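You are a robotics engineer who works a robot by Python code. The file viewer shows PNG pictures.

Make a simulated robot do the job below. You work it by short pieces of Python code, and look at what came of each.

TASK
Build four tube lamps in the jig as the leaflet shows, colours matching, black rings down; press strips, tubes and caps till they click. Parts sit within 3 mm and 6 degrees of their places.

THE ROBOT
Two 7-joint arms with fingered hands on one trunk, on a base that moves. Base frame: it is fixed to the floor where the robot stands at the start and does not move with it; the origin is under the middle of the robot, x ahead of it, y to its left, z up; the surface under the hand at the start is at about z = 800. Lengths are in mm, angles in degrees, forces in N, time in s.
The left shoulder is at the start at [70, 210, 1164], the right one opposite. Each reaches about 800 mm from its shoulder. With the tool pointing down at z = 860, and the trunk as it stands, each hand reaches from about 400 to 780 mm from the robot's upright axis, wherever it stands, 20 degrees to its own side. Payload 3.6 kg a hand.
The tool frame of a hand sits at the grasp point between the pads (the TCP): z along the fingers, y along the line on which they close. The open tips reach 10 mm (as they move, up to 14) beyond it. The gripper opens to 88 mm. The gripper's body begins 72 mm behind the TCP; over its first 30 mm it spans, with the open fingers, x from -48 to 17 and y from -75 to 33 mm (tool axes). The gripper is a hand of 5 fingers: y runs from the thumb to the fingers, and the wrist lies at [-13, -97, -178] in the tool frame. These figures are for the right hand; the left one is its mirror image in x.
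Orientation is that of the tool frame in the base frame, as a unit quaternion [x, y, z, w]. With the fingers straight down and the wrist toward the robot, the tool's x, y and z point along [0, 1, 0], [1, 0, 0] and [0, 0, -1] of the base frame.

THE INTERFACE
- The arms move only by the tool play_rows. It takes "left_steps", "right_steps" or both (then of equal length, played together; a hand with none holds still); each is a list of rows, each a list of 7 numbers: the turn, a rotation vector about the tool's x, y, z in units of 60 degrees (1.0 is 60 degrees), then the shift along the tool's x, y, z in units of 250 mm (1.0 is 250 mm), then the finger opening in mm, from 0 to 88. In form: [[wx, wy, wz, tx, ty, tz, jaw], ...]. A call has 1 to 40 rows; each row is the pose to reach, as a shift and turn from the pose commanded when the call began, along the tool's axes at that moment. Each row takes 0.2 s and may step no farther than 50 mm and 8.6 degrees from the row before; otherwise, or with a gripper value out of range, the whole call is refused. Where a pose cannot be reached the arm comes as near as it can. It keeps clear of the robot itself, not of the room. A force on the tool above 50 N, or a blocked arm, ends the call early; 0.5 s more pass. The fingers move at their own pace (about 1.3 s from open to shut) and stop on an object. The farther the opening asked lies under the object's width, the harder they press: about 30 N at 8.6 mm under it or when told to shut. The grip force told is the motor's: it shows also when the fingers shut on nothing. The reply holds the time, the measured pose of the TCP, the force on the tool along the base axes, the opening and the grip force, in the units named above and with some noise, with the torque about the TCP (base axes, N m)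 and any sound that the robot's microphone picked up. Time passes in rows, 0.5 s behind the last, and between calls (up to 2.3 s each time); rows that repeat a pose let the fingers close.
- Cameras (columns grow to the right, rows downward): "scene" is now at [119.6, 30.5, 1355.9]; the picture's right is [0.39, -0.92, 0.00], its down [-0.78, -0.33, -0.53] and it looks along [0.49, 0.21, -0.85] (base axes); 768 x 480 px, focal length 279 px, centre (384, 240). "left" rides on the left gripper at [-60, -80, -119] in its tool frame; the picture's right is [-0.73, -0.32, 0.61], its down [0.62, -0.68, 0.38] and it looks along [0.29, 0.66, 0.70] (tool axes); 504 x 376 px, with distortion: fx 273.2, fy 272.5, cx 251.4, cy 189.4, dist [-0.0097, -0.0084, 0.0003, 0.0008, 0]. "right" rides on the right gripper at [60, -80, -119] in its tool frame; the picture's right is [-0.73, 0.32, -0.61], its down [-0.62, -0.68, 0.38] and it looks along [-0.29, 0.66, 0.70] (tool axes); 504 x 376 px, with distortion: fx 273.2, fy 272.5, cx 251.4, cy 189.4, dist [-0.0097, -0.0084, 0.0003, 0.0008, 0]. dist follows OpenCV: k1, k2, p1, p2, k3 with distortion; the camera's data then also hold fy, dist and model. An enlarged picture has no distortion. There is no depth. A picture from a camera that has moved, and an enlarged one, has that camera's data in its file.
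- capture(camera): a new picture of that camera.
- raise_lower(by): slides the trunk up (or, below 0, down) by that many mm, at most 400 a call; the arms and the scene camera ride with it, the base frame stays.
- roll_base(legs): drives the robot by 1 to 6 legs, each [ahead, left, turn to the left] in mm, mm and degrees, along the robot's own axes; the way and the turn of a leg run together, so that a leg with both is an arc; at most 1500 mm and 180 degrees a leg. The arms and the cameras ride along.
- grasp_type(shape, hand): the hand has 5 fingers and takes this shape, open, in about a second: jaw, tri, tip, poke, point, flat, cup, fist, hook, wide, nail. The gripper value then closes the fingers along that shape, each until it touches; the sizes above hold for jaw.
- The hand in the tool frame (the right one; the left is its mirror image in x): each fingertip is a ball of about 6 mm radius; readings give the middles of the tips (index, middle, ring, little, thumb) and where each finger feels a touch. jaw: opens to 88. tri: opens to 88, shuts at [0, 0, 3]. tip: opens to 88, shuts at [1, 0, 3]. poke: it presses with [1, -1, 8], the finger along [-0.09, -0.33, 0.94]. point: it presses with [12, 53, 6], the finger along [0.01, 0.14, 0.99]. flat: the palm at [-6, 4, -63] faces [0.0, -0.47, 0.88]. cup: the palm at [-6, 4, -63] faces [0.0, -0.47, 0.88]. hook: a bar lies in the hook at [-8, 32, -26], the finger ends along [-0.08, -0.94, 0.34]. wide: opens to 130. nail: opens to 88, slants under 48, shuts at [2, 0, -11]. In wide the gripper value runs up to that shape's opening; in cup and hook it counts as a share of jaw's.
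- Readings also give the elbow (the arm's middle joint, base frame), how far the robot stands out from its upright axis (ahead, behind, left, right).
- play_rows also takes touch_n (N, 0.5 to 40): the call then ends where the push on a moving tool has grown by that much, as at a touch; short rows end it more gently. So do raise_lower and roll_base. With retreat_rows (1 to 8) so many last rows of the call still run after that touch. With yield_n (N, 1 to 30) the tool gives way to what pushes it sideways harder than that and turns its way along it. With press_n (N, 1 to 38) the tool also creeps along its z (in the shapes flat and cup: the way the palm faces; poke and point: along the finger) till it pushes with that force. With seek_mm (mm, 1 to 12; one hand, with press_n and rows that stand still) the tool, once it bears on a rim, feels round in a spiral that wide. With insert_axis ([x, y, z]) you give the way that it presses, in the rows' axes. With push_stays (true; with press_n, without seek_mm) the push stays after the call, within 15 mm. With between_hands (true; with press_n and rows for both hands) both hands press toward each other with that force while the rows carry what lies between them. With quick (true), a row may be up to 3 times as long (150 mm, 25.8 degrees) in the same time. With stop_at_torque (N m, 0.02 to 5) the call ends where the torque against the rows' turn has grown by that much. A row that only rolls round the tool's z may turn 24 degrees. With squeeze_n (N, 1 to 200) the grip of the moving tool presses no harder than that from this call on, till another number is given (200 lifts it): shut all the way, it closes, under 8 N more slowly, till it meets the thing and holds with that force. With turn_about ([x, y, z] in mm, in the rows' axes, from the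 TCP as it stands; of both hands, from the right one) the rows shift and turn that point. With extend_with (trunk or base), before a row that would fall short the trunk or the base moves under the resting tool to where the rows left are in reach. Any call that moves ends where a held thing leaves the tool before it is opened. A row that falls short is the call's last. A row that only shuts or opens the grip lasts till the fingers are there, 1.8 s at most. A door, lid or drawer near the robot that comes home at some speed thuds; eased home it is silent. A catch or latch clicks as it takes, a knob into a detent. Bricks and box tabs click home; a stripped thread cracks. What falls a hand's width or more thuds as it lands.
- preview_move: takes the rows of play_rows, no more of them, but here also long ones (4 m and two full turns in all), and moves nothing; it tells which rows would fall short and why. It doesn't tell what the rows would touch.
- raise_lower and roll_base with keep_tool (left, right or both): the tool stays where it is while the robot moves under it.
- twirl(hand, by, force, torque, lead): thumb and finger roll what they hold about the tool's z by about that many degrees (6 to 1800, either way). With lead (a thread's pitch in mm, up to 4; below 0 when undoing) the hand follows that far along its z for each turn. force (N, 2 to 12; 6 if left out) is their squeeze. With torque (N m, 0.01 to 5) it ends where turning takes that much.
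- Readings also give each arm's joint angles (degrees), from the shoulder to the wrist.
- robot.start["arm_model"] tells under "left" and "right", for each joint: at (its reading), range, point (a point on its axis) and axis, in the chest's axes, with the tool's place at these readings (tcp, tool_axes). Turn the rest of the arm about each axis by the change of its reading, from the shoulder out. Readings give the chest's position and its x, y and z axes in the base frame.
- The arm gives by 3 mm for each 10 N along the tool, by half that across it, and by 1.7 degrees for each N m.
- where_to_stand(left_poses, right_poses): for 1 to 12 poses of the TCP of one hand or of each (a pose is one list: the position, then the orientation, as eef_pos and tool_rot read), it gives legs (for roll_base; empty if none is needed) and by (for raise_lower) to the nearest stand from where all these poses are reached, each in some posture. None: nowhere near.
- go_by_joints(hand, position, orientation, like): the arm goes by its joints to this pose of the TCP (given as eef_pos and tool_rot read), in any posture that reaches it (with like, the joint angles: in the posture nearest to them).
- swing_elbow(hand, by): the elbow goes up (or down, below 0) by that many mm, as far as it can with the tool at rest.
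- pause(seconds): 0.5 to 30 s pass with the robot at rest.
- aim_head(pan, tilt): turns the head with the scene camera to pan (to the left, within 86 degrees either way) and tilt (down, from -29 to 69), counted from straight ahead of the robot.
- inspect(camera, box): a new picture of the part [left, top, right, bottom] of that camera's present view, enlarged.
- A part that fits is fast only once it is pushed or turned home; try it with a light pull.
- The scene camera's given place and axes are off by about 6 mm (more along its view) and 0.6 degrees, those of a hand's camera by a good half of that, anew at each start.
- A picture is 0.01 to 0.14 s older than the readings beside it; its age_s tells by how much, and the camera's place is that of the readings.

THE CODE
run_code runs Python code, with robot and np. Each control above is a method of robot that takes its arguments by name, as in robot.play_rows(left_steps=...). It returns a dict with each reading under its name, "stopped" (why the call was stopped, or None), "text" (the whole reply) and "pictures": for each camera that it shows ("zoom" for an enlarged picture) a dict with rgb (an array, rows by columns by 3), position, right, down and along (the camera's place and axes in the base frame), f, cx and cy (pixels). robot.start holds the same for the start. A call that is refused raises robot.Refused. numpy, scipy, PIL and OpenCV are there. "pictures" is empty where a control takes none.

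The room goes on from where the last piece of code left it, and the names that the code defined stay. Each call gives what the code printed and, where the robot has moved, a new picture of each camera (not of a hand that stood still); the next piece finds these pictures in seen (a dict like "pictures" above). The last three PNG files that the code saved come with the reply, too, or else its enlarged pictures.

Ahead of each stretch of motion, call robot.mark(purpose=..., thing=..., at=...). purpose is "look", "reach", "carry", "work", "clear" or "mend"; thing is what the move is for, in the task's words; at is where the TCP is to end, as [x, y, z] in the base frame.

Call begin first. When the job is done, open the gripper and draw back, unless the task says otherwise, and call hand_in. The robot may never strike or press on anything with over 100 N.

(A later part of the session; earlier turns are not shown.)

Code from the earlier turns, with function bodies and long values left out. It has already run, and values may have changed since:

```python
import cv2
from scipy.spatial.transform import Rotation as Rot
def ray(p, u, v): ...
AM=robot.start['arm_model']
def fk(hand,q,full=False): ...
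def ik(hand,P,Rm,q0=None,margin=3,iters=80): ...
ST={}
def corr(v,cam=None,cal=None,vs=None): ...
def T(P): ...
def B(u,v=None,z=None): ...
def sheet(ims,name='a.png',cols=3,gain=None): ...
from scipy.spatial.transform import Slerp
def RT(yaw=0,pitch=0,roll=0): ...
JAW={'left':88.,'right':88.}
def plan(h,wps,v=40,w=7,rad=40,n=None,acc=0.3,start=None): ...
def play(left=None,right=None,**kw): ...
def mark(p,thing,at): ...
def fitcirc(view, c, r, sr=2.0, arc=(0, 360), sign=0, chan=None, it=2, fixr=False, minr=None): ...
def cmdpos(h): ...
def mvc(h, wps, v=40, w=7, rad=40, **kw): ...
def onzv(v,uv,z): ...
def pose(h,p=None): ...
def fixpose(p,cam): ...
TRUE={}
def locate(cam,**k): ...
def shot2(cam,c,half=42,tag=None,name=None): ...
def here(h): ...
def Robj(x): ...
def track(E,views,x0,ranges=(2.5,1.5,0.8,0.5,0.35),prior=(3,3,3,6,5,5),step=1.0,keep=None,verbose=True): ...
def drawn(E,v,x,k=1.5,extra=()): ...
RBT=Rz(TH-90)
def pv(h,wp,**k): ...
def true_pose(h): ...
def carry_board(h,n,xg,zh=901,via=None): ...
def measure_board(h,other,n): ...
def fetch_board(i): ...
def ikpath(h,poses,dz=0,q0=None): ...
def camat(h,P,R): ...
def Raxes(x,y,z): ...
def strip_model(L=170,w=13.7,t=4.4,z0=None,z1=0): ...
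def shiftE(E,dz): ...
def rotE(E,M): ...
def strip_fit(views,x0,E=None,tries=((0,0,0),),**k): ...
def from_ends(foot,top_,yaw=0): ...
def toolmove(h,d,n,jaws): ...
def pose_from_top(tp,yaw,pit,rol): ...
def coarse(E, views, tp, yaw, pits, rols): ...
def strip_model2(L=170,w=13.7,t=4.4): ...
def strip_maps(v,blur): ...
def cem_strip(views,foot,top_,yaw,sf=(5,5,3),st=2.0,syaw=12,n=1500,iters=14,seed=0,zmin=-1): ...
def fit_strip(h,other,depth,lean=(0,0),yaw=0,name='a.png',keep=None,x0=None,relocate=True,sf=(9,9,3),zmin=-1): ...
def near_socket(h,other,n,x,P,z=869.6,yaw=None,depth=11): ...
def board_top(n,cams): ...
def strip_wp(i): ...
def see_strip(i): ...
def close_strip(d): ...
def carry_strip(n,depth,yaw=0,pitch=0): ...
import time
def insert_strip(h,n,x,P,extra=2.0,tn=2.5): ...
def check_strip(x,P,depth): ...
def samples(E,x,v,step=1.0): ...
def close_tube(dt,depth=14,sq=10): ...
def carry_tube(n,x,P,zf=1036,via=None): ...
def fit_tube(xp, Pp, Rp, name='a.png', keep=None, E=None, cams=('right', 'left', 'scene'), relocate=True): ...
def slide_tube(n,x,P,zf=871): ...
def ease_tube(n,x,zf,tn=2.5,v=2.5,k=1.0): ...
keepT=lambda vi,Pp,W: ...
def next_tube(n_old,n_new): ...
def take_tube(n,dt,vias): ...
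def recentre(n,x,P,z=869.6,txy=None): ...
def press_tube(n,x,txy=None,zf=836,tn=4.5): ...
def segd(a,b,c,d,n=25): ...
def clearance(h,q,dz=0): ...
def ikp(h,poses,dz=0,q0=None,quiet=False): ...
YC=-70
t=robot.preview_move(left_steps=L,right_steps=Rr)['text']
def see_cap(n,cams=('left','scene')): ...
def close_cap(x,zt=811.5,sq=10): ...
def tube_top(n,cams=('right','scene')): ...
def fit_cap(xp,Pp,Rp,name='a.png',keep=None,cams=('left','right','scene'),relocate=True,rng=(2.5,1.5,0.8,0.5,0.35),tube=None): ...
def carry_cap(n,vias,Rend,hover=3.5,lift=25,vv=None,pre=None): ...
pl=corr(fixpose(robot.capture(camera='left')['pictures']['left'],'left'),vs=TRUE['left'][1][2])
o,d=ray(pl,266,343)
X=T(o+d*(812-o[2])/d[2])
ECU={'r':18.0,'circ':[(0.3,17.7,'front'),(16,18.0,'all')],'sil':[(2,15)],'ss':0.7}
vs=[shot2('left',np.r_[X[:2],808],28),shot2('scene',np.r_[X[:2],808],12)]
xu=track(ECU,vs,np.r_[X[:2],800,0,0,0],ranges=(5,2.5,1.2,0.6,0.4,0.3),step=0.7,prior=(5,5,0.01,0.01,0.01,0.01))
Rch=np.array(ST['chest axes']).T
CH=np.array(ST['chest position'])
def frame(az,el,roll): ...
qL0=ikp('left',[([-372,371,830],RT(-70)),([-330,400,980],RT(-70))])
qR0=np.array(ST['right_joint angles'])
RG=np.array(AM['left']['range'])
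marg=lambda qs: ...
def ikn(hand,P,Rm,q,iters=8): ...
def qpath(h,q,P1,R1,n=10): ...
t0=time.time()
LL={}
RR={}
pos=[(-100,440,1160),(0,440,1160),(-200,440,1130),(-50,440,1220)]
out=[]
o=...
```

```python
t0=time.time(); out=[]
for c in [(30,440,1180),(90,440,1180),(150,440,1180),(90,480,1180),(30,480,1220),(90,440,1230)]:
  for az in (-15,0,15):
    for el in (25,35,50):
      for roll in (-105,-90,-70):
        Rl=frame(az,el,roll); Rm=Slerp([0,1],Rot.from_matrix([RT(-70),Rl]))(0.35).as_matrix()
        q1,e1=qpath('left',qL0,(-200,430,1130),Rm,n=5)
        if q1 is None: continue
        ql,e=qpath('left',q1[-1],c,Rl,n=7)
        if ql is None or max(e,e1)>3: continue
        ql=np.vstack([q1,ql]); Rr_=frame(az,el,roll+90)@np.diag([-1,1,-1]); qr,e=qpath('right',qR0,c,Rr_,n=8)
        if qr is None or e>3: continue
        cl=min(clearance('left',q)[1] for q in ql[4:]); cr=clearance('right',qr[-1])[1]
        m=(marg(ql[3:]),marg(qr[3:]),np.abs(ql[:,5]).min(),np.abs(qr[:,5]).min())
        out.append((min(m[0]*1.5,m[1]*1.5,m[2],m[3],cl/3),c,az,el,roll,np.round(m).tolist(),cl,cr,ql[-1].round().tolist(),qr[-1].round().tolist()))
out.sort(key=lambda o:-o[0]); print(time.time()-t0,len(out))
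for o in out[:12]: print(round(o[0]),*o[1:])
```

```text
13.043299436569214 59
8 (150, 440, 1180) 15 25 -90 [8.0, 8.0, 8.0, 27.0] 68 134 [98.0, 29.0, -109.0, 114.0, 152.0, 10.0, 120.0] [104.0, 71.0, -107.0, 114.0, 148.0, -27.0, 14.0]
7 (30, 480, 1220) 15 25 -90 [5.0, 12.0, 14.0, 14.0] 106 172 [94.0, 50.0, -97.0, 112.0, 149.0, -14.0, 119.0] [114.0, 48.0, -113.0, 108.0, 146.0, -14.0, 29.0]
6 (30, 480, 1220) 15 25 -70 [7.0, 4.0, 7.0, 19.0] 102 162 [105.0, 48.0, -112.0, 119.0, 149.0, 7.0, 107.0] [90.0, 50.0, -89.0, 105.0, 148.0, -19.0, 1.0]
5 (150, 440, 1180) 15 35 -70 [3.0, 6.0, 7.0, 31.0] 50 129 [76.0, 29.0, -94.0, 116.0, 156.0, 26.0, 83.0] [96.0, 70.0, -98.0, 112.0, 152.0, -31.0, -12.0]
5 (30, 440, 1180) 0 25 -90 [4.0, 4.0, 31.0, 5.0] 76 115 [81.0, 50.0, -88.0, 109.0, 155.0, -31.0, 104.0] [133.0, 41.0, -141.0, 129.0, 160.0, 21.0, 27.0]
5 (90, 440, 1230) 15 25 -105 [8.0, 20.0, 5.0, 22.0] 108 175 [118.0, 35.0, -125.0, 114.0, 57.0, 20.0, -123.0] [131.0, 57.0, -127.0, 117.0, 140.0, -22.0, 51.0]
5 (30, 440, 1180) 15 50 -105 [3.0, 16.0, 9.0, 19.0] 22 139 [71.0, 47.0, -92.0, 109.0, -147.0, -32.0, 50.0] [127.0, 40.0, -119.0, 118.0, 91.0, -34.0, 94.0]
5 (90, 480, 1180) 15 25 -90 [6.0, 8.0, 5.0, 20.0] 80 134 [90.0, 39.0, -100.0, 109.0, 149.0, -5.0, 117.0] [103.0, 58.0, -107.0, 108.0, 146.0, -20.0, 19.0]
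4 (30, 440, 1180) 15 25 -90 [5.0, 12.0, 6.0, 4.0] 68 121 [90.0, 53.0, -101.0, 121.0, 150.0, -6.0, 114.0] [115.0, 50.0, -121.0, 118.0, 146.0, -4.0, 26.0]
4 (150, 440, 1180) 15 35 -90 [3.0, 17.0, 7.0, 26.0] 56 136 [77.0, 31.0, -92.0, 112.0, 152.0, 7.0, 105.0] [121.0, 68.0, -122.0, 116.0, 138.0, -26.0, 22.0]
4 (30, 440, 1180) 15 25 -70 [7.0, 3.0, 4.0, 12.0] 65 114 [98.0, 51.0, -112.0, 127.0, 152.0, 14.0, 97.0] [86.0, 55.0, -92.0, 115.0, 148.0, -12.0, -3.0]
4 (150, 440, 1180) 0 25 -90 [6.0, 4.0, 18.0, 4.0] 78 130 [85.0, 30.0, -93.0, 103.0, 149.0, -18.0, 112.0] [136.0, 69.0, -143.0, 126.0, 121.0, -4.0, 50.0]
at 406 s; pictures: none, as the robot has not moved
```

```python
t0=time.time(); out=[]
for c in [(-50,440,1200),(-110,440,1200),(-170,440,1190),(-110,480,1200),(-50,480,1230),(-170,480,1200)]:
  for az in (-10,5,20):
    for el in (-25,-35,-50):
      for roll in (-20,0,20):
        Rl=frame(az,el,roll); ql,e=qpath('left',qL0,c,Rl,n=7)
        if ql is None or e>3: continue
        Rr_=frame(az,el,roll-90)@np.diag([-1,1,-1]); Rm=Slerp([0,1],Rot.from_matrix([RT(68,28),Rr_]))(0.3).as_matrix()
        q1,e1=qpath('right',qR0,(200,430,1150),Rm,n=4)
        if q1 is None: continue
        qr,e=qpath('right',q1[-1],c,Rr_,n=8)
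        if qr is None or max(e,e1)>3: continue
        qr=np.vstack([q1,qr]); cr=min(clearance('right',q)[1] for q in qr[3:]); cl=clearance('left',ql[-1])[1]
        m=(marg(ql[3:]),marg(qr[6:]),np.abs(ql[:,5]).min(),np.abs(qr[:,5]).min())
        out.append((min(m[0]*1.5,m[1]*1.5,m[2],m[3],cr/3),c,az,el,roll,np.round(m).tolist(),cl,cr,ql[-1].round().tolist(),qr[-1].round().tolist()))
out.sort(key=lambda o:-o[0]); print(time.time()-t0,len(out))
for o in out[:10]: print(round(o[0]),*o[1:])
def pvrows(h,wp,v=50,w=8.4):
    rows=plan(h,wp,v=v,w=w,rad=25,acc=1.0)
    if len(rows)>40: rows=[rows[i] for i in np.unique(np.linspace(0,len(rows)-1,40).round().astype(int))]
    return robot.preview_move(**{h+'_steps':rows})['text'].split('\n'+h+' fing')[0][:260]
for o in out[:4]:
    _,c,az,el,roll=o[:5]; Rl=frame(az,el,roll); Rr_=frame(az,el,roll-90)@np.diag([-1,1,-1]); Rm=Slerp([0,1],Rot.from_matrix([RT(68,28),Rr_]))(0.3).as_matrix()
    print(c,az,el,roll); print(' L',pvrows('left',[((-372,371,830),RT(-70)),((-330,400,980),),(c,Rl)]))
    print(' R',pvrows('right',[((200,430,1150),Rm),(c,Rr_),((-115,386,1100),RT(38))]))
```

```text
16.096434116363525 95
15 (-170, 440, 1190) 5 -25 0 [18.0, 10.0, 20.0, 24.0] 148 88 [108.0, 86.0, -108.0, 126.0, 103.0, -20.0, 62.0] [84.0, 19.0, -90.0, 92.0, 149.0, -24.0, 112.0]
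15 (-170, 480, 1200) 5 -25 0 [23.0, 10.0, 18.0, 33.0] 164 112 [115.0, 78.0, -115.0, 118.0, 114.0, -18.0, 54.0] [83.0, 15.0, -86.0, 81.0, 149.0, -33.0, 111.0]
14 (-110, 440, 1200) 5 -25 0 [13.0, 9.0, 18.0, 28.0] 144 97 [115.0, 76.0, -114.0, 131.0, 69.0, -18.0, 102.0] [84.0, 29.0, -89.0, 98.0, 150.0, -28.0, 111.0]
13 (-170, 480, 1200) 20 -25 0 [15.0, 9.0, 19.0, 43.0] 159 115 [107.0, 80.0, -105.0, 129.0, 52.0, -26.0, 119.0] [81.0, 7.0, -80.0, 61.0, 151.0, -59.0, 101.0]
12 (-50, 480, 1230) -10 -25 0 [24.0, 8.0, 16.0, 16.0] 179 117 [117.0, 58.0, -115.0, 112.0, 136.0, -16.0, 39.0] [93.0, 39.0, -95.0, 106.0, 149.0, -16.0, 120.0]
12 (-50, 440, 1200) 5 -25 0 [11.0, 8.0, 14.0, 34.0] 133 97 [104.0, 66.0, -102.0, 133.0, 45.0, -26.0, 128.0] [83.0, 39.0, -87.0, 102.0, 153.0, -34.0, 108.0]
12 (-50, 480, 1230) 5 -25 0 [21.0, 8.0, 12.0, 41.0] 172 131 [118.0, 60.0, -113.0, 123.0, 57.0, -20.0, 123.0] [85.0, 34.0, -83.0, 92.0, 153.0, -41.0, 110.0]
11 (-170, 480, 1200) 5 -25 20 [7.0, 10.0, 16.0, 13.0] 156 106 [90.0, 79.0, -93.0, 115.0, 154.0, -16.0, -7.0] [86.0, 18.0, -93.0, 90.0, 148.0, -13.0, 99.0]
11 (-110, 480, 1200) 20 -25 0 [12.0, 7.0, 18.0, 43.0] 148 124 [102.0, 71.0, -99.0, 132.0, 38.0, -35.0, 136.0] [81.0, 17.0, -81.0, 69.0, 154.0, -61.0, 100.0]
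11 (-170, 440, 1190) 20 -25 0 [7.0, 9.0, 19.0, 43.0] 144 97 [102.0, 87.0, -101.0, 137.0, 48.0, -28.0, 121.0] [80.0, 12.0, -83.0, 75.0, 151.0, -50.0, 104.0]
(-170, 440, 1190) 5 -25 0
 L every row is in reach
 R every row is in reach
(-170, 480, 1200) 5 -25 0
 L every row is in reach
 R every row is in reach
(-110, 440, 1200) 5 -25 0
 L every row is in reach
 R every row is in reach
(-170, 480, 1200) 20 -25 0
 L every row is in reach
 R every row is in reach
at 406 s; pictures: scene
```

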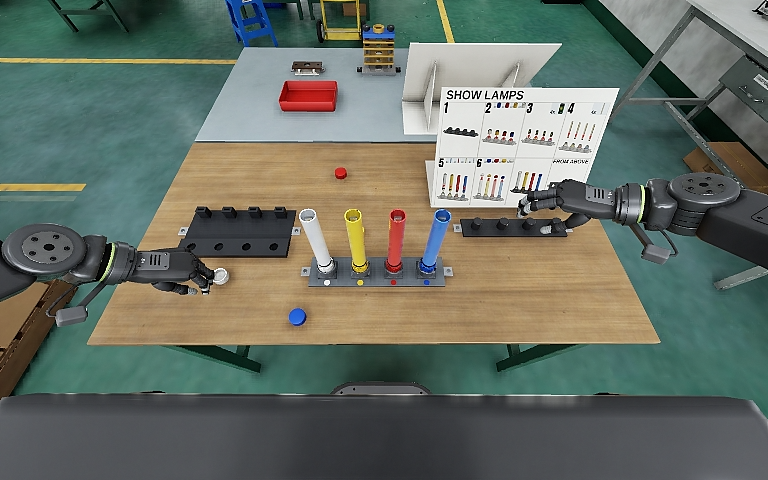

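```python
JAW['left']=12.0
g=np.array([-372.2,371.0,813.2]); mark('mend','white cap',g)
wl=[([-368,364,868],RT(YC),54),([*g[:2],838],RT(YC),54),(g,None,52)]
rows=plan('left',wl,v=[14,10,6],w=4,rad=[25,10],acc=0.2); print(len(rows))
play(left=rows)
locate('left')
def cap_in_tool(h,E,x0,cams=None,prior=(3,3,0.3,0.01,0.01,0.01),name='a.png',rng=(2.5,1.2,0.6,0.4,0.3)):
    cams=cams or (h,'scene'); c=x0[:3]+Robj(x0)@[0,0,8]; vs=[shot2(k,c,48 if k!='scene' else 13) for k in cams]
    x=track(E,vs,x0,ranges=rng,step=0.7,prior=prior); R=TRUE[h][1][1] if TRUE[h][0]==ST['time'] and TRUE[h][1] else pose(h)[1]
    ct=R.T@B(x[:3]+Robj(x)@[0,0,8]-true_pose(h)); tp=np.array(ST[h+'_fingertips']); print('centre in tool',ct,'tips',tp[[0,1,4]].tolist())
    sheet([drawn(E,v,x,k=1.5 if v['cam']!='scene' else 1) for v in vs],name,cols=len(vs)); return x,ct
xu,ct=cap_in_tool('left',ECU,np.r_[g[:2],801,0,0,0],prior=(3,3,1,0.01,0.01,0.01))
```

```text
19
left: uvz [-373.8  370.3  813.6] ypr [-70.07, -0.12, 0.23] F [ 0.8 -0.1  0.2] M [0.0, 0.03, 0.05] open 53.2 grip 0.0 q [69.0, 74.0, -114.0, 83.0, 144.0, -38.0, -102.0] elbow [-481.4  137.9 1198. ]
t 410.5 stopped None chest [  15.8  -32.5 1248.2] {"left joints allow a turn about the tool's z of": [120.0, -40.0]} 
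left true [-374.4  370.5  813.7] [-70.03, -0.13, 0.21] n 59 rms 0.64 | reading [-374.   369.9  813.5] cam [-373.1  371.3  813.7] cmd [-373.5  370.6  812.9]
pose [-372.01, 370.25, 802.35, 0.0, 0.0, -0.0] inliers [(212, 275), (192, 282)]
centre in tool [-1.1  2.2  3.4] tips [[-7.5, 30.7, 3.6], [7.1, 32.2, 2.5], [-0.8, -33.4, 2.9]]
at 411 s; pictures: scene, left, a.png
```

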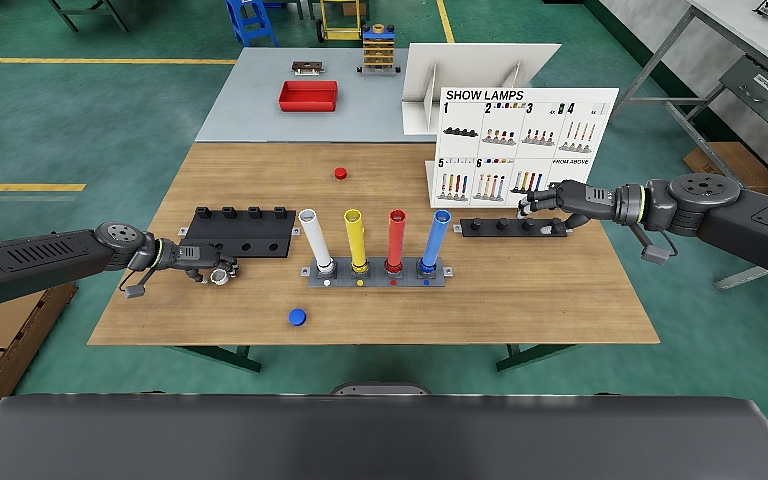

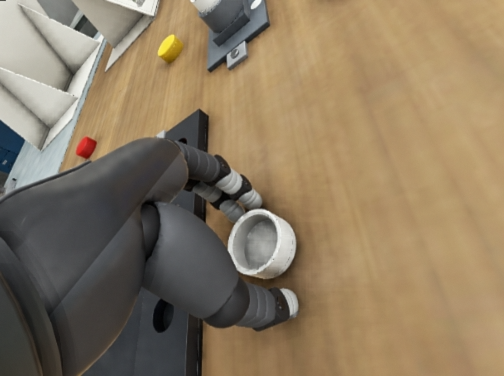

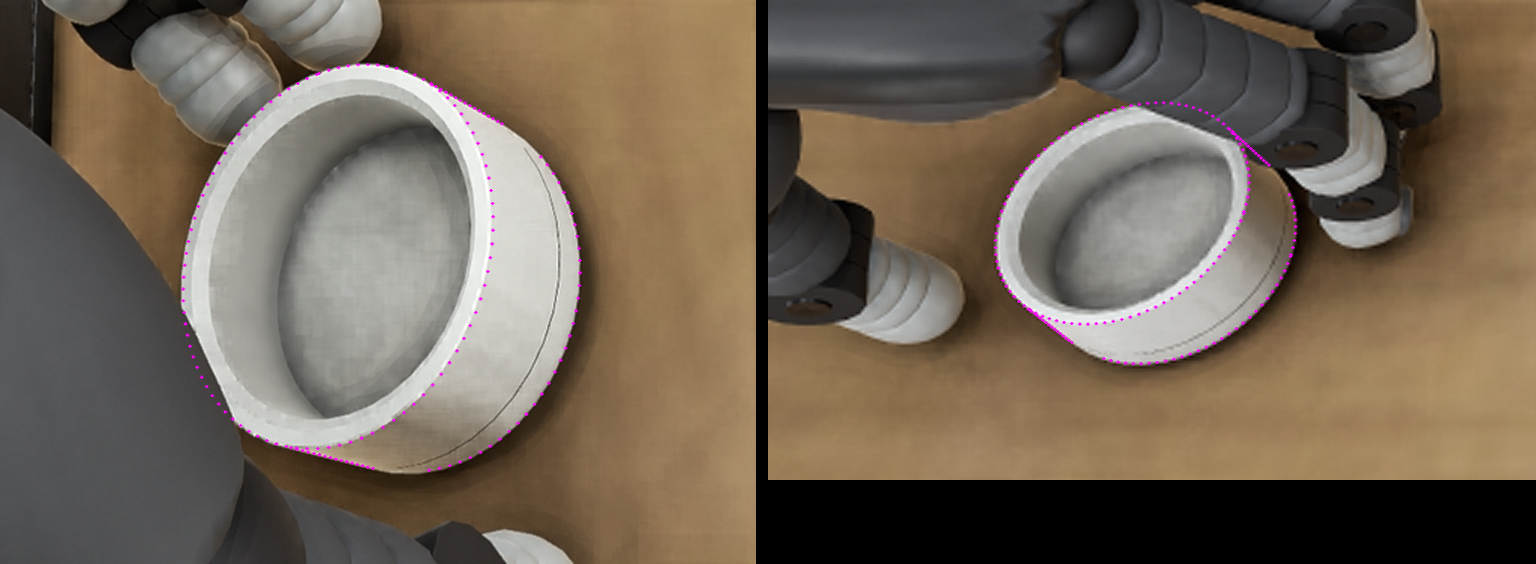

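```python
def nudge(h,s,jaws,**kw):
    s=np.array(s,float)/250; ks=[0.6]+[1]*(len(jaws)-1)
    return play(**{h:[[0,0,0,*[float(a) for a in s*k],float(j)] for k,j in zip(ks,jaws)]},**kw)
nudge('left',[-0.7,2.3,0],[48,43])
locate('left'); xu,ct=cap_in_tool('left',ECU,xu,prior=(1,1,0.3,0.01,0.01,0.01))
```

```text
left: uvz [-370.7  370.5  812.3] ypr [-70.14, -0.08, 0.26] F [ 0.1  0.3 -0.4] M [-0.03, 0.03, 0.0] open 42.7 grip 0.1 q [69.0, 74.0, -114.0, 84.0, 144.0, -38.0, -102.0] elbow [-480.9  139.2 1198.1]
t 411.8 stopped None chest [  15.8  -32.5 1248.2] {"left joints allow a turn about the tool's z of": [120.0, -40.0]} 
left true [-371.6  370.2  813.2] [-70.05, -0.15, 0.21] n 47 rms 0.85 | reading [-370.8  370.1  812.4] cam [-370.6  371.4  811.9] cmd [-370.9  370.3  813.3]
pose [-371.93, 370.16, 802.46, -0.0, 0.0, -0.0] inliers [(177, 274), (206, 282)]
centre in tool [ 0.1 -0.4  2.8] tips [[-6.7, 28.3, 5.0], [6.1, 27.9, 2.8], [0.9, -27.7, 3.5]]
at 412 s; pictures: scene, left, a.png
```

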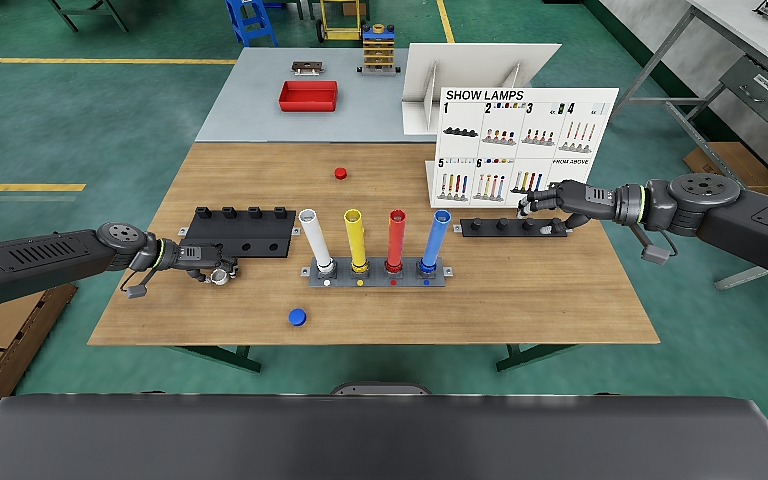

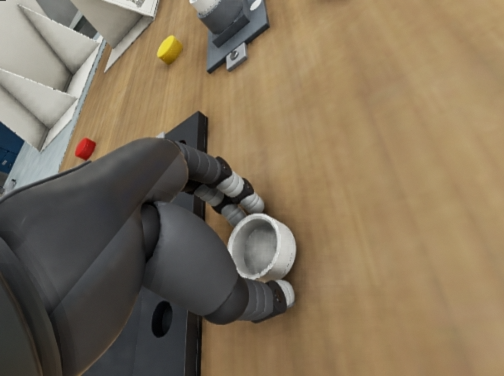

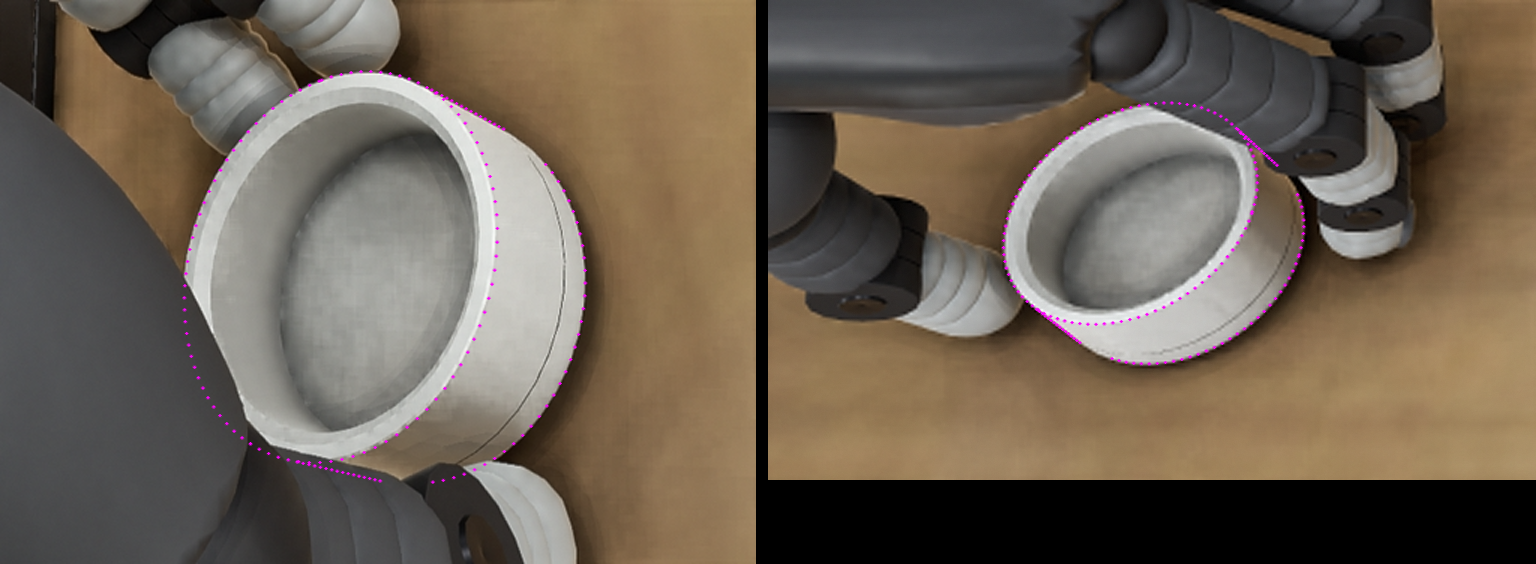

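```python
play(left=[[0,0,0,0,0,0,0.]],squeeze_n=4.5); print(ST['left_fingertips'],ST.get('left_touch'))
locate('left'); xu,ct=cap_in_tool('left',ECU,xu,prior=(1,1,0.5,0.01,2,2),name='b.png'); Pp=true_pose('left')
c=here('left'); mvc('left',[(c+[0,0,14],)],v=2.5,w=2); print(ST['left_fingertips'],ST.get('left_touch'))
locate('left'); xu,ct=cap_in_tool('left',ECU,xu+np.r_[true_pose('left')-Pp,0,0,0],prior=(1,1,0.5,0.01,2,2))
```

```text
left: uvz [-370.9  370.5  812.3] ypr [-70.13, -0.08, 0.26] F [ 0.2 -0.8 -0.6] M [0.02, 0.01, 0.03] open 27.9 grip 4.2 q [69.0, 74.0, -114.0, 84.0, 144.0, -38.0, -102.0] elbow [-480.9  139.2 1198.1]
t 413.1 stopped None chest [  15.8  -32.5 1248.2] {'left_mean force': [-0.24, 0.0, 0.2], 'left_touch': [[-6.7, 16.2, 3.9], [5.2, 16.8, 3.9], None, None, [0.0, -17.9, 3.3]], 'right_mean force': [-0.16, -0.23, 0.09], "left joints allow a turn about the tool's z of": [120.0, -40.0]} 
[[-8.1, 20.2, 3.2], [7.4, 20.4, 3.3], [20.7, -6.2, -49.4], [29.5, -7.0, -53.8], [-0.3, -22.2, 2.8]] [[-6.7, 16.2, 3.9], [5.2, 16.8, 3.9], None, None, [0.0, -17.9, 3.3]]
left true [-371.7  370.3  813.3] [-70.05, -0.15, 0.21] n 50 rms 0.75 | reading [-370.9  370.2  812.4] cam [-370.7  371.5  811.9] cmd [-370.7  370.5  813. ]
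pose [-371.61, 370.34, 802.47, 0.0, 0.62, -0.48] inliers [(164, 275), (170, 282)]
centre in tool [0.1 0.3 2.8] tips [[-8.1, 20.2, 3.2], [7.4, 20.4, 3.3], [-0.3, -22.2, 2.8]]
left: uvz [-370.6  371.6  826.7] ypr [-70.1, -0.11, 0.21] F [-0.1 -0.5 -0.5] M [-0.01, 0.0, 0.01] open 28.6 grip 5.0 q [71.0, 76.0, -114.0, 86.0, 141.0, -38.0, -98.0] elbow [-486.2  130.2 1205.4]
t 415.5 stopped None chest [  15.8  -32.5 1248.2] {'left_touch': [[-5.8, 16.9, 4.8], [5.5, 16.1, 3.4], None, None, [0.4, -18.2, 2.8]], "left joints allow a turn about the tool's z of": [130.0, -30.0]} 
[[-7.2, 19.8, 4.1], [6.7, 19.2, 2.9], [21.0, -4.0, -53.3], [30.7, -5.0, -58.0], [-0.3, -22.2, 2.8]] [[-5.8, 16.9, 4.8], [5.5, 16.1, 3.4], None, None, [0.4, -18.2, 2.8]]
left true [-371.   370.5  827. ] [-70.05, -0.15, 0.21] n 71 rms 0.71 | reading [-370.7  371.6  826.4] cam [-370.5  371.6  827.5] cmd [-370.7  370.7  826.7]
pose [-371.03, 370.54, 816.23, 0.0, 0.45, -1.08] inliers [(157, 274), (180, 283)]
centre in tool [0.1 0.1 2.8] tips [[-7.2, 19.8, 4.1], [6.7, 19.2, 2.9], [-0.3, -22.2, 2.8]]
at 416 s; pictures: scene, left, b.png, a.png
```

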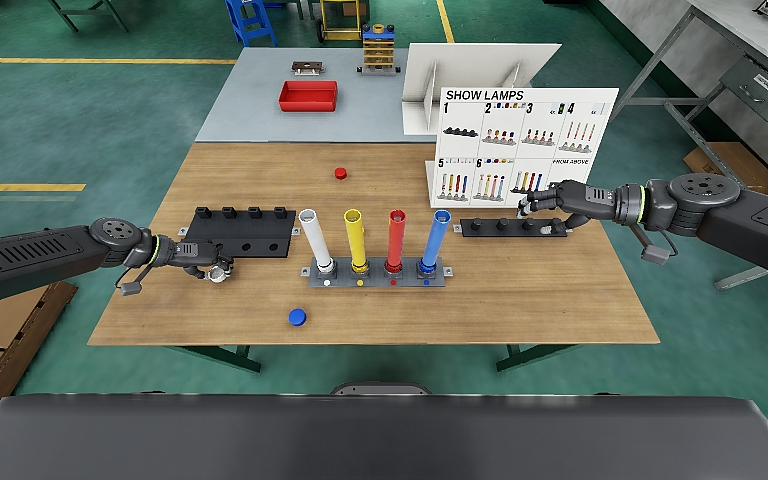

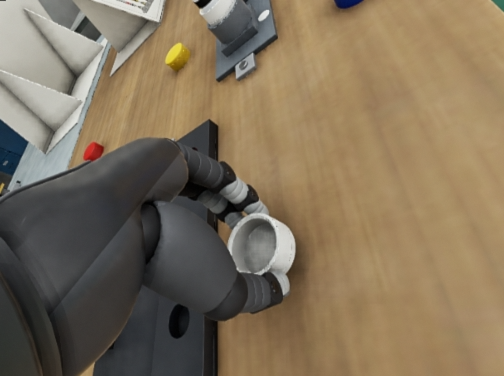

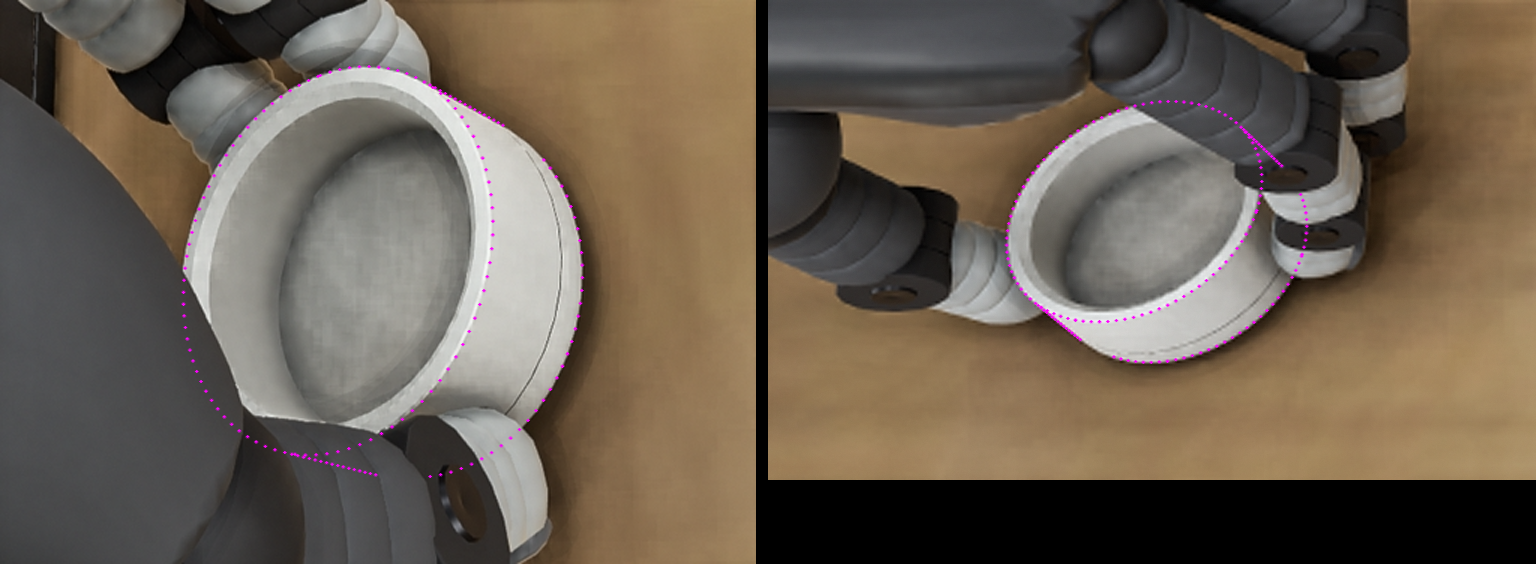

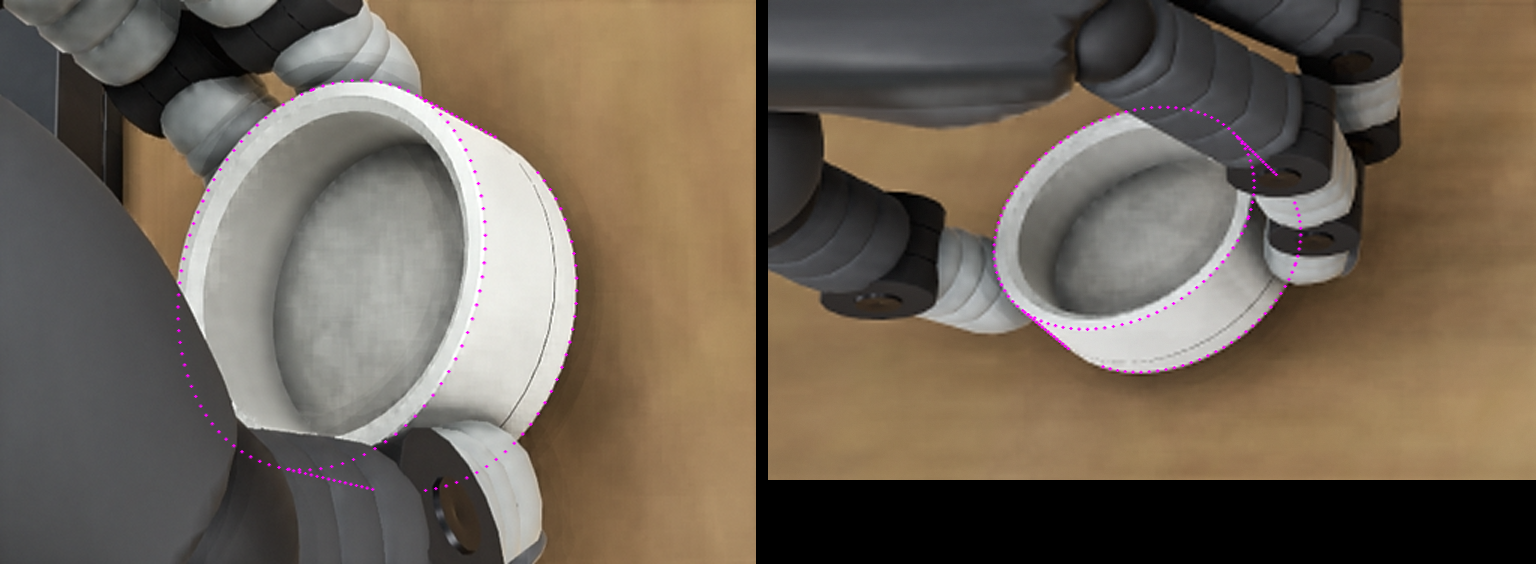

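```python
CH=np.array(ST['chest position']); Rch=np.array(ST['chest axes']).T
cH=np.array([-170,470,1190.]); RlH=frame(5,-25,0); RrH=frame(5,-25,-90)@np.diag([-1,1,-1]); aH=T(RlH[:,2]*1000)/1000; print(aH)
Rm=Slerp([0,1],Rot.from_matrix([pose('right')[1],RrH]))(0.3).as_matrix(); c=here('left')
wl=[(c+[0,0,30],),((-335,400,985),),(cH,RlH)]
wr=[((215,425,1150),Rm,52),(cH+aH*55,RrH,54)]
kl=dict(v=[10,20,20],w=4,rad=[12,60],acc=0.15,start=(cmdpos('left'),pose('left')[1])); kr=dict(v=24,w=4.5,rad=60,acc=0.15,start=(cmdpos('right'),pose('right')[1]))
nl,nr=len(plan('left',wl,**kl)),len(plan('right',wr,**kr)); N=max(nl,nr); print(nl,nr)
L=plan('left',wl,n=N,**kl); Rr=plan('right',wr,n=N,**kr)
t=robot.preview_move(left_steps=L,right_steps=Rr)['text']; print(t[:500]); ok=t.startswith('every') and N<=40
```

```text
[ 0.9  0.1 -0.4]
40 45
Traceback (most recent call last):
  File "code169", line 9, in <module>
    t=robot.preview_move(left_steps=L,right_steps=Rr)['text']; print(t[:500]); ok=t.startswith('every') and N<=40
      ~~~~~~~~~~~~~~~~~~^^^^^^^^^^^^^^^^^^^^^^^^^^^^^
Refused: the rows must be a list of 1 to 40 entries
at 416 s; pictures: scene
```

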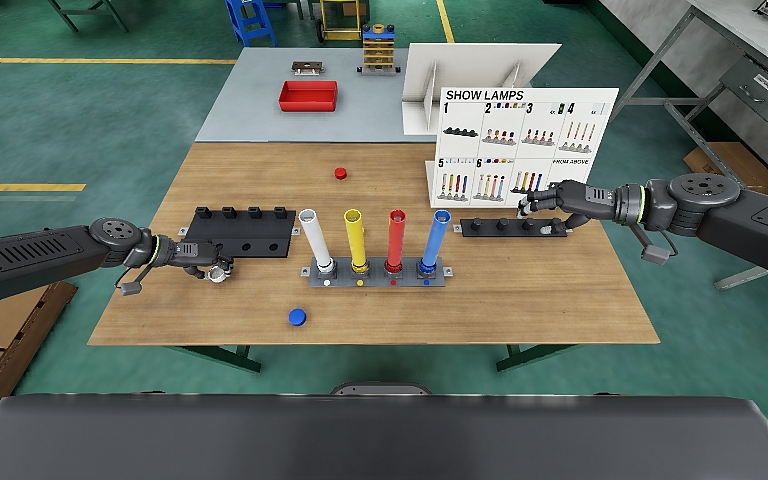

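```python
print(np.degrees(Rot.from_matrix(pose('right')[1].T@RrH).magnitude()),np.degrees(Rot.from_matrix(pose('left')[1].T@RlH).magnitude()))
slR=Slerp([0,1],Rot.from_matrix([pose('right')[1],RrH])); pR1=np.array([215,425,1150.]); pR2=cH+aH*55
wr=[(pR1,slR(0.3).as_matrix(),52),(pR1+(pR2-pR1)*0.33,slR(0.53).as_matrix(),54)]
wl=[(c+[0,0,30],),((-345,395,930),)]
kl=dict(v=[8,10],w=4,rad=12,acc=0.15,start=(cmdpos('left'),pose('left')[1])); kr=dict(v=26,w=5,rad=50,acc=0.2,start=(cmdpos('right'),pose('right')[1]))
N=max(len(plan('left',wl,**kl)),len(plan('right',wr,**kr))); L=plan('left',wl,n=N,**kl); Rr=plan('right',wr,n=N,**kr); print(N)
t=robot.preview_move(left_steps=L,right_steps=Rr)['text']; print(t[:100]); assert t.startswith('every')
mark('mend','white cap',cH); Pp=true_pose('left')
play(left=L,right=Rr); print(clearance('right',ST['right_joint angles']))
locate('left'); xu,ct=cap_in_tool('left',ECU,xu+np.r_[true_pose('left')-Pp,0,0,0],prior=(1,1,0.5,0.01,2,2))
```

```text
171.5199191395081 96.24443078369734
23
every row is in reach
left fingertips at the last pose, as now bent (base frame): [[233.0, 455.0, 92
left: uvz [-345.5  395.3  930.4] ypr [-70.05, -0.04, 0.22] F [-0.3  0.9  0. ] M [-0.0, -0.03, -0.01] open 26.2 grip 3.9 q [87.0, 82.0, -111.0, 98.0, 125.0, -48.0, -74.0] elbow [-495.1  107.9 1230.6]
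right: uvz [ 103.   441.3 1154.9] ypr [30.45, -24.46, 69.54] F [-0.5 -0.3  0. ] M [-0.02, -0.01, -0.01] open 53.7 grip 0.0 q [96.0, 54.0, -99.0, 98.0, 148.0, -52.0, 29.0] elbow [ 461.8  234.2 1262.2]
t 420.8 stopped None chest [  15.2  -30.8 1244. ] {'left_touch': [[-5.0, 15.9, 3.6], [4.9, 15.8, 4.1], None, None, [-0.5, -19.0, 5.2]], "left joints allow a turn about the tool's z of": [80.0, -30.0], "right joints allow a turn about the tool's z of": [70.0, -80.0]} 
('palm', 117)
left true [-346.1  394.5  930.5] [-70.07, -0.11, 0.22] n 80 rms 0.71 | reading [-345.4  395.4  930.2] cam [-346.   395.   931.1] cmd [-345.2  395.   930.2]
pose [-346.76, 393.53, 919.94, 0.0, 0.57, -4.64] inliers [(92, 276), (97, 283)]
centre in tool [-0.1 -0.6  2.6] tips [[-7.2, 19.8, 4.1], [6.7, 19.3, 2.3], [-1.0, -23.1, 3.1]]
at 421 s; pictures: scene, right, left, a.png
```

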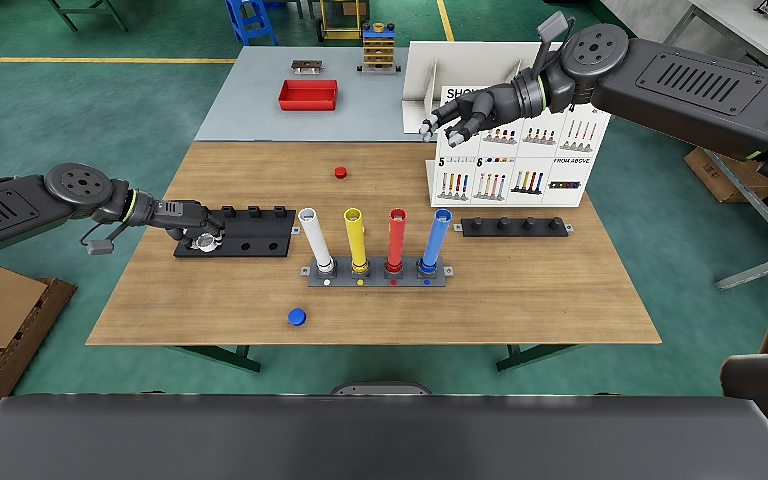

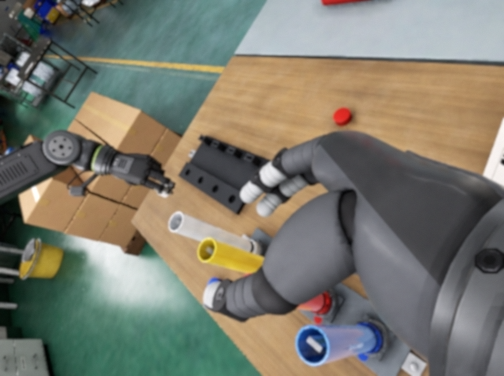

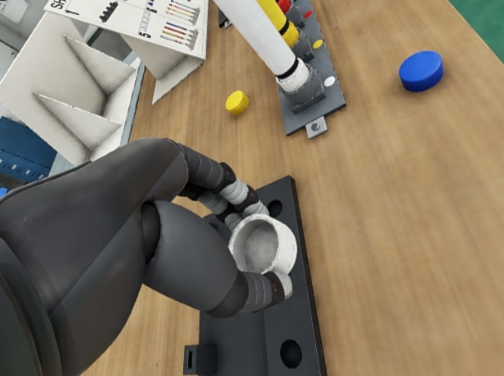

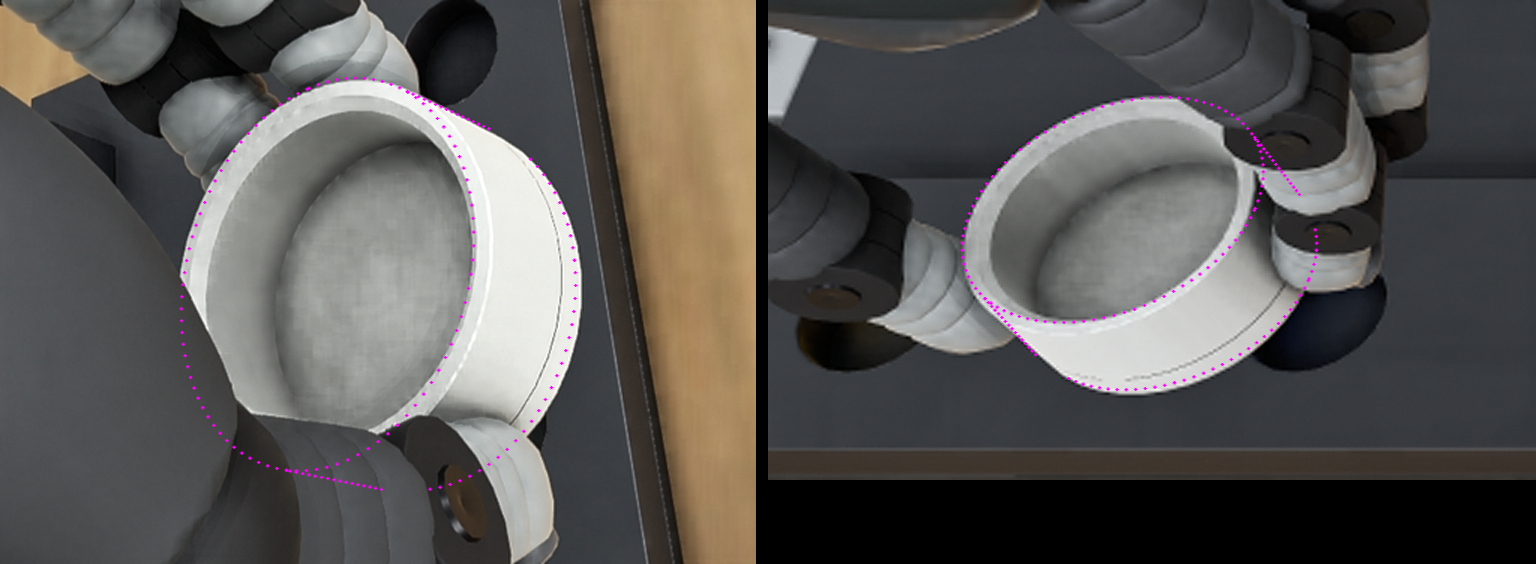

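```python
ECU={'r':18.0,'circ':[(0.3,17.7,'front'),(16,18.0,'back')],'sil':[(2,15)],'ss':0.7}
xu,ct=cap_in_tool('left',ECU,np.r_[xu[:3],0,0,0],prior=(1,1,0.5,0.01,2,2),name='b.png')
wl=[((-325,408,1005),),(cH,RlH)]; wr=[(pR2,RrH,54)]
kl=dict(v=[18,20],w=4.2,rad=50,acc=0.15,start=(cmdpos('left'),pose('left')[1])); kr=dict(v=24,w=4.5,rad=50,acc=0.15,start=(cmdpos('right'),pose('right')[1]))
N=max(len(plan('left',wl,**kl)),len(plan('right',wr,**kr))); L=plan('left',wl,n=N,**kl); Rr=plan('right',wr,n=N,**kr); print(N)
t=robot.preview_move(left_steps=L,right_steps=Rr)['text']; print(t[:300]); assert t.startswith('every') and abs(ct[0])<1.2
play(left=L,right=Rr); print(clearance('right',ST['right_joint angles']),ST['left_fingertips'],ST['right_fingertips'])
```

```text
pose [-346.71, 394.2, 919.51, 0.0, -0.3, 1.22] inliers [(123, 198), (143, 198)]
centre in tool [-0.2 -0.8  3. ] tips [[-7.2, 19.8, 4.1], [6.7, 19.3, 2.3], [-1.0, -23.1, 3.1]]
33
every row is in reach
left fingertips at the last pose, as now bent (base frame): [[385.0, 347.0, 1195.0], [380.0, 353.0, 1182.0], [333.0, 391.0, 1193.0], [329.0, 398.0, 1186.0], [345.0, 330.0, 1190.0]]
right fingertips at the last pose, as now bent (base frame): [[388.0, 318.0, 1139.0], [374.0, 311
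left: uvz [-333.1  403.5  975.3] ypr [-70.12, -0.09, 0.23] F [ 0.3  0.4 -0.8] M [-0.02, 0.03, -0.02] open 16.3 grip 0.2 q [90.0, 82.0, -108.0, 101.0, 122.0, -53.0, -67.0] elbow [-495.1  107.9 1238.8]
right: uvz [  88.2  443.2 1157.2] ypr [29.95, -28.82, 73.57] F [0.1 0.8 0.1] M [-0.01, 0.0, 0.0] open 53.7 grip 0.2 q [92.0, 53.0, -95.0, 97.0, 146.0, -52.0, 36.0] elbow [ 453.9  241.8 1256.9]
t 422.6 stopped stopped in row 7 (left hand): the held thing left the tool; the commanded pose is now the measured one chest [  15.9  -31.8 1249. ] {"left joints allow a turn about the tool's z of": [70.0, -110.0], "right joints allow a turn about the tool's z of": [60.0, -80.0], 'heard': 'thud', 'stopped in row 7 (left hand)': 'the held thing left the tool; the commanded pose is now the measured one'} 
('palm', 111) [[-7.0, 10.6, 3.0], [7.2, 13.3, 2.6], [20.8, -6.1, -47.4], [30.8, -6.9, -52.0], [-0.1, -14.2, 1.9]] [[8.0, 32.0, 3.3], [-7.1, 33.0, 3.1], [-21.3, -6.2, -46.2], [-30.9, -6.5, -52.0], [-0.1, -33.8, 2.7]]
at 423 s; pictures: scene, right, left, b.png
```

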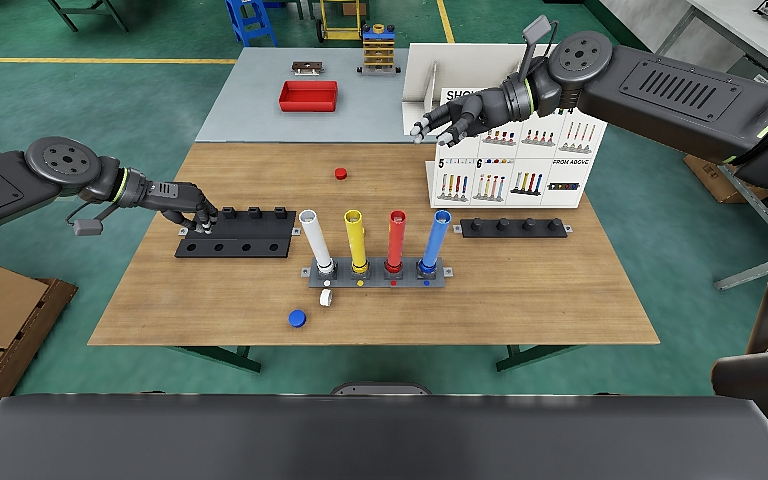

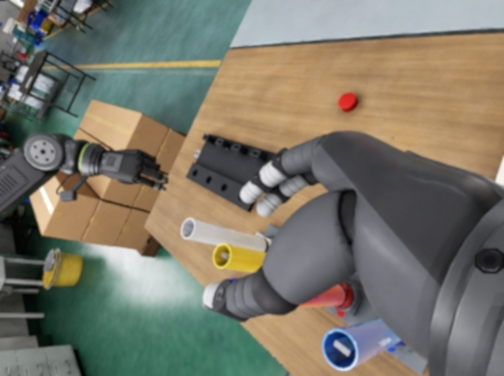

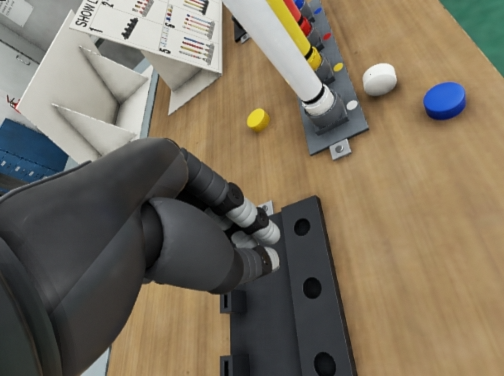

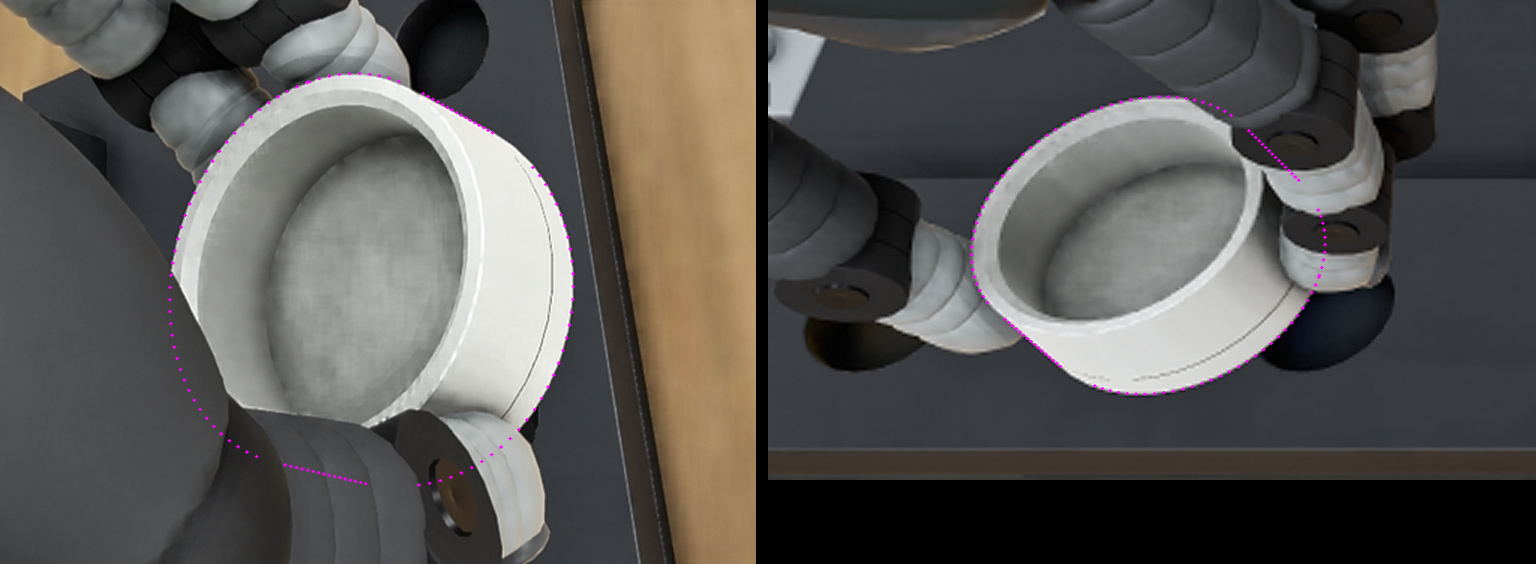

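```python
JAW['left']=16.0; JAW['right']=54.0
locate('left')
ps=corr(fixpose(robot.capture(camera='scene')['pictures']['scene'],'scene')); o,d=ray(ps,326,297.5); X=T(o+d*(818-o[2])/d[2]); print(X)
a=shot2('left',X,30); s=shot2('scene',X,13); s2=shot2('scene',[-140,330,810],42)
sheet([cv2.resize(a['rgb'],None,fx=1.28,fy=1.28),s['rgb'],s2['rgb'],shot2('scene',[0,386,930],75)['rgb']],cols=2)
print({k:v for k,v in ST.items() if k.startswith('left')})
```

```text
left true [-334.4  403.5  974.3] [-70.05, -0.1, 0.21] n 88 rms 0.68 | reading [-333.2  403.2  975.6] cam [-332.9  404.3  974.2] cmd [-335.2  402.8  973.6]
[-111.2  315.1  818. ]
{'left_eef_pos': [236.9, 466.3, 975.6], 'left_tool_rot': [0.929, 0.369, 0.002, -0.002], 'left_wrist_force': [0.5, -0.1, -0.8], 'left_wrist_torque': [0.02, 0.03, -0.02], 'left_opening': 16.3, 'left_grip_force': 0.2, 'left_shape': 'tri', 'left_fingertips': [[-7.0, 10.6, 3.0], [7.2, 13.3, 2.6], [20.8, -6.1, -47.4], [30.8, -6.9, -52.0], [-0.1, -14.2, 1.9]], 'left_joint angles': [90.4, 82.5, -107.6, 101.2, 121.8, -53.0, -67.2], 'left_elbow': [-98.5, 497.1, 1238.8], "left joints allow a turn about the tool's z of": [70.0, -110.0], 'left_mean force': [-0.24, 0.0, 0.2], 'left_touch': [[-5.0, 15.9, 3.6], [4.9, 15.8, 4.1], None, None, [-0.5, -19.0, 5.2]]}
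at 423 s; pictures: scene, a.png
```

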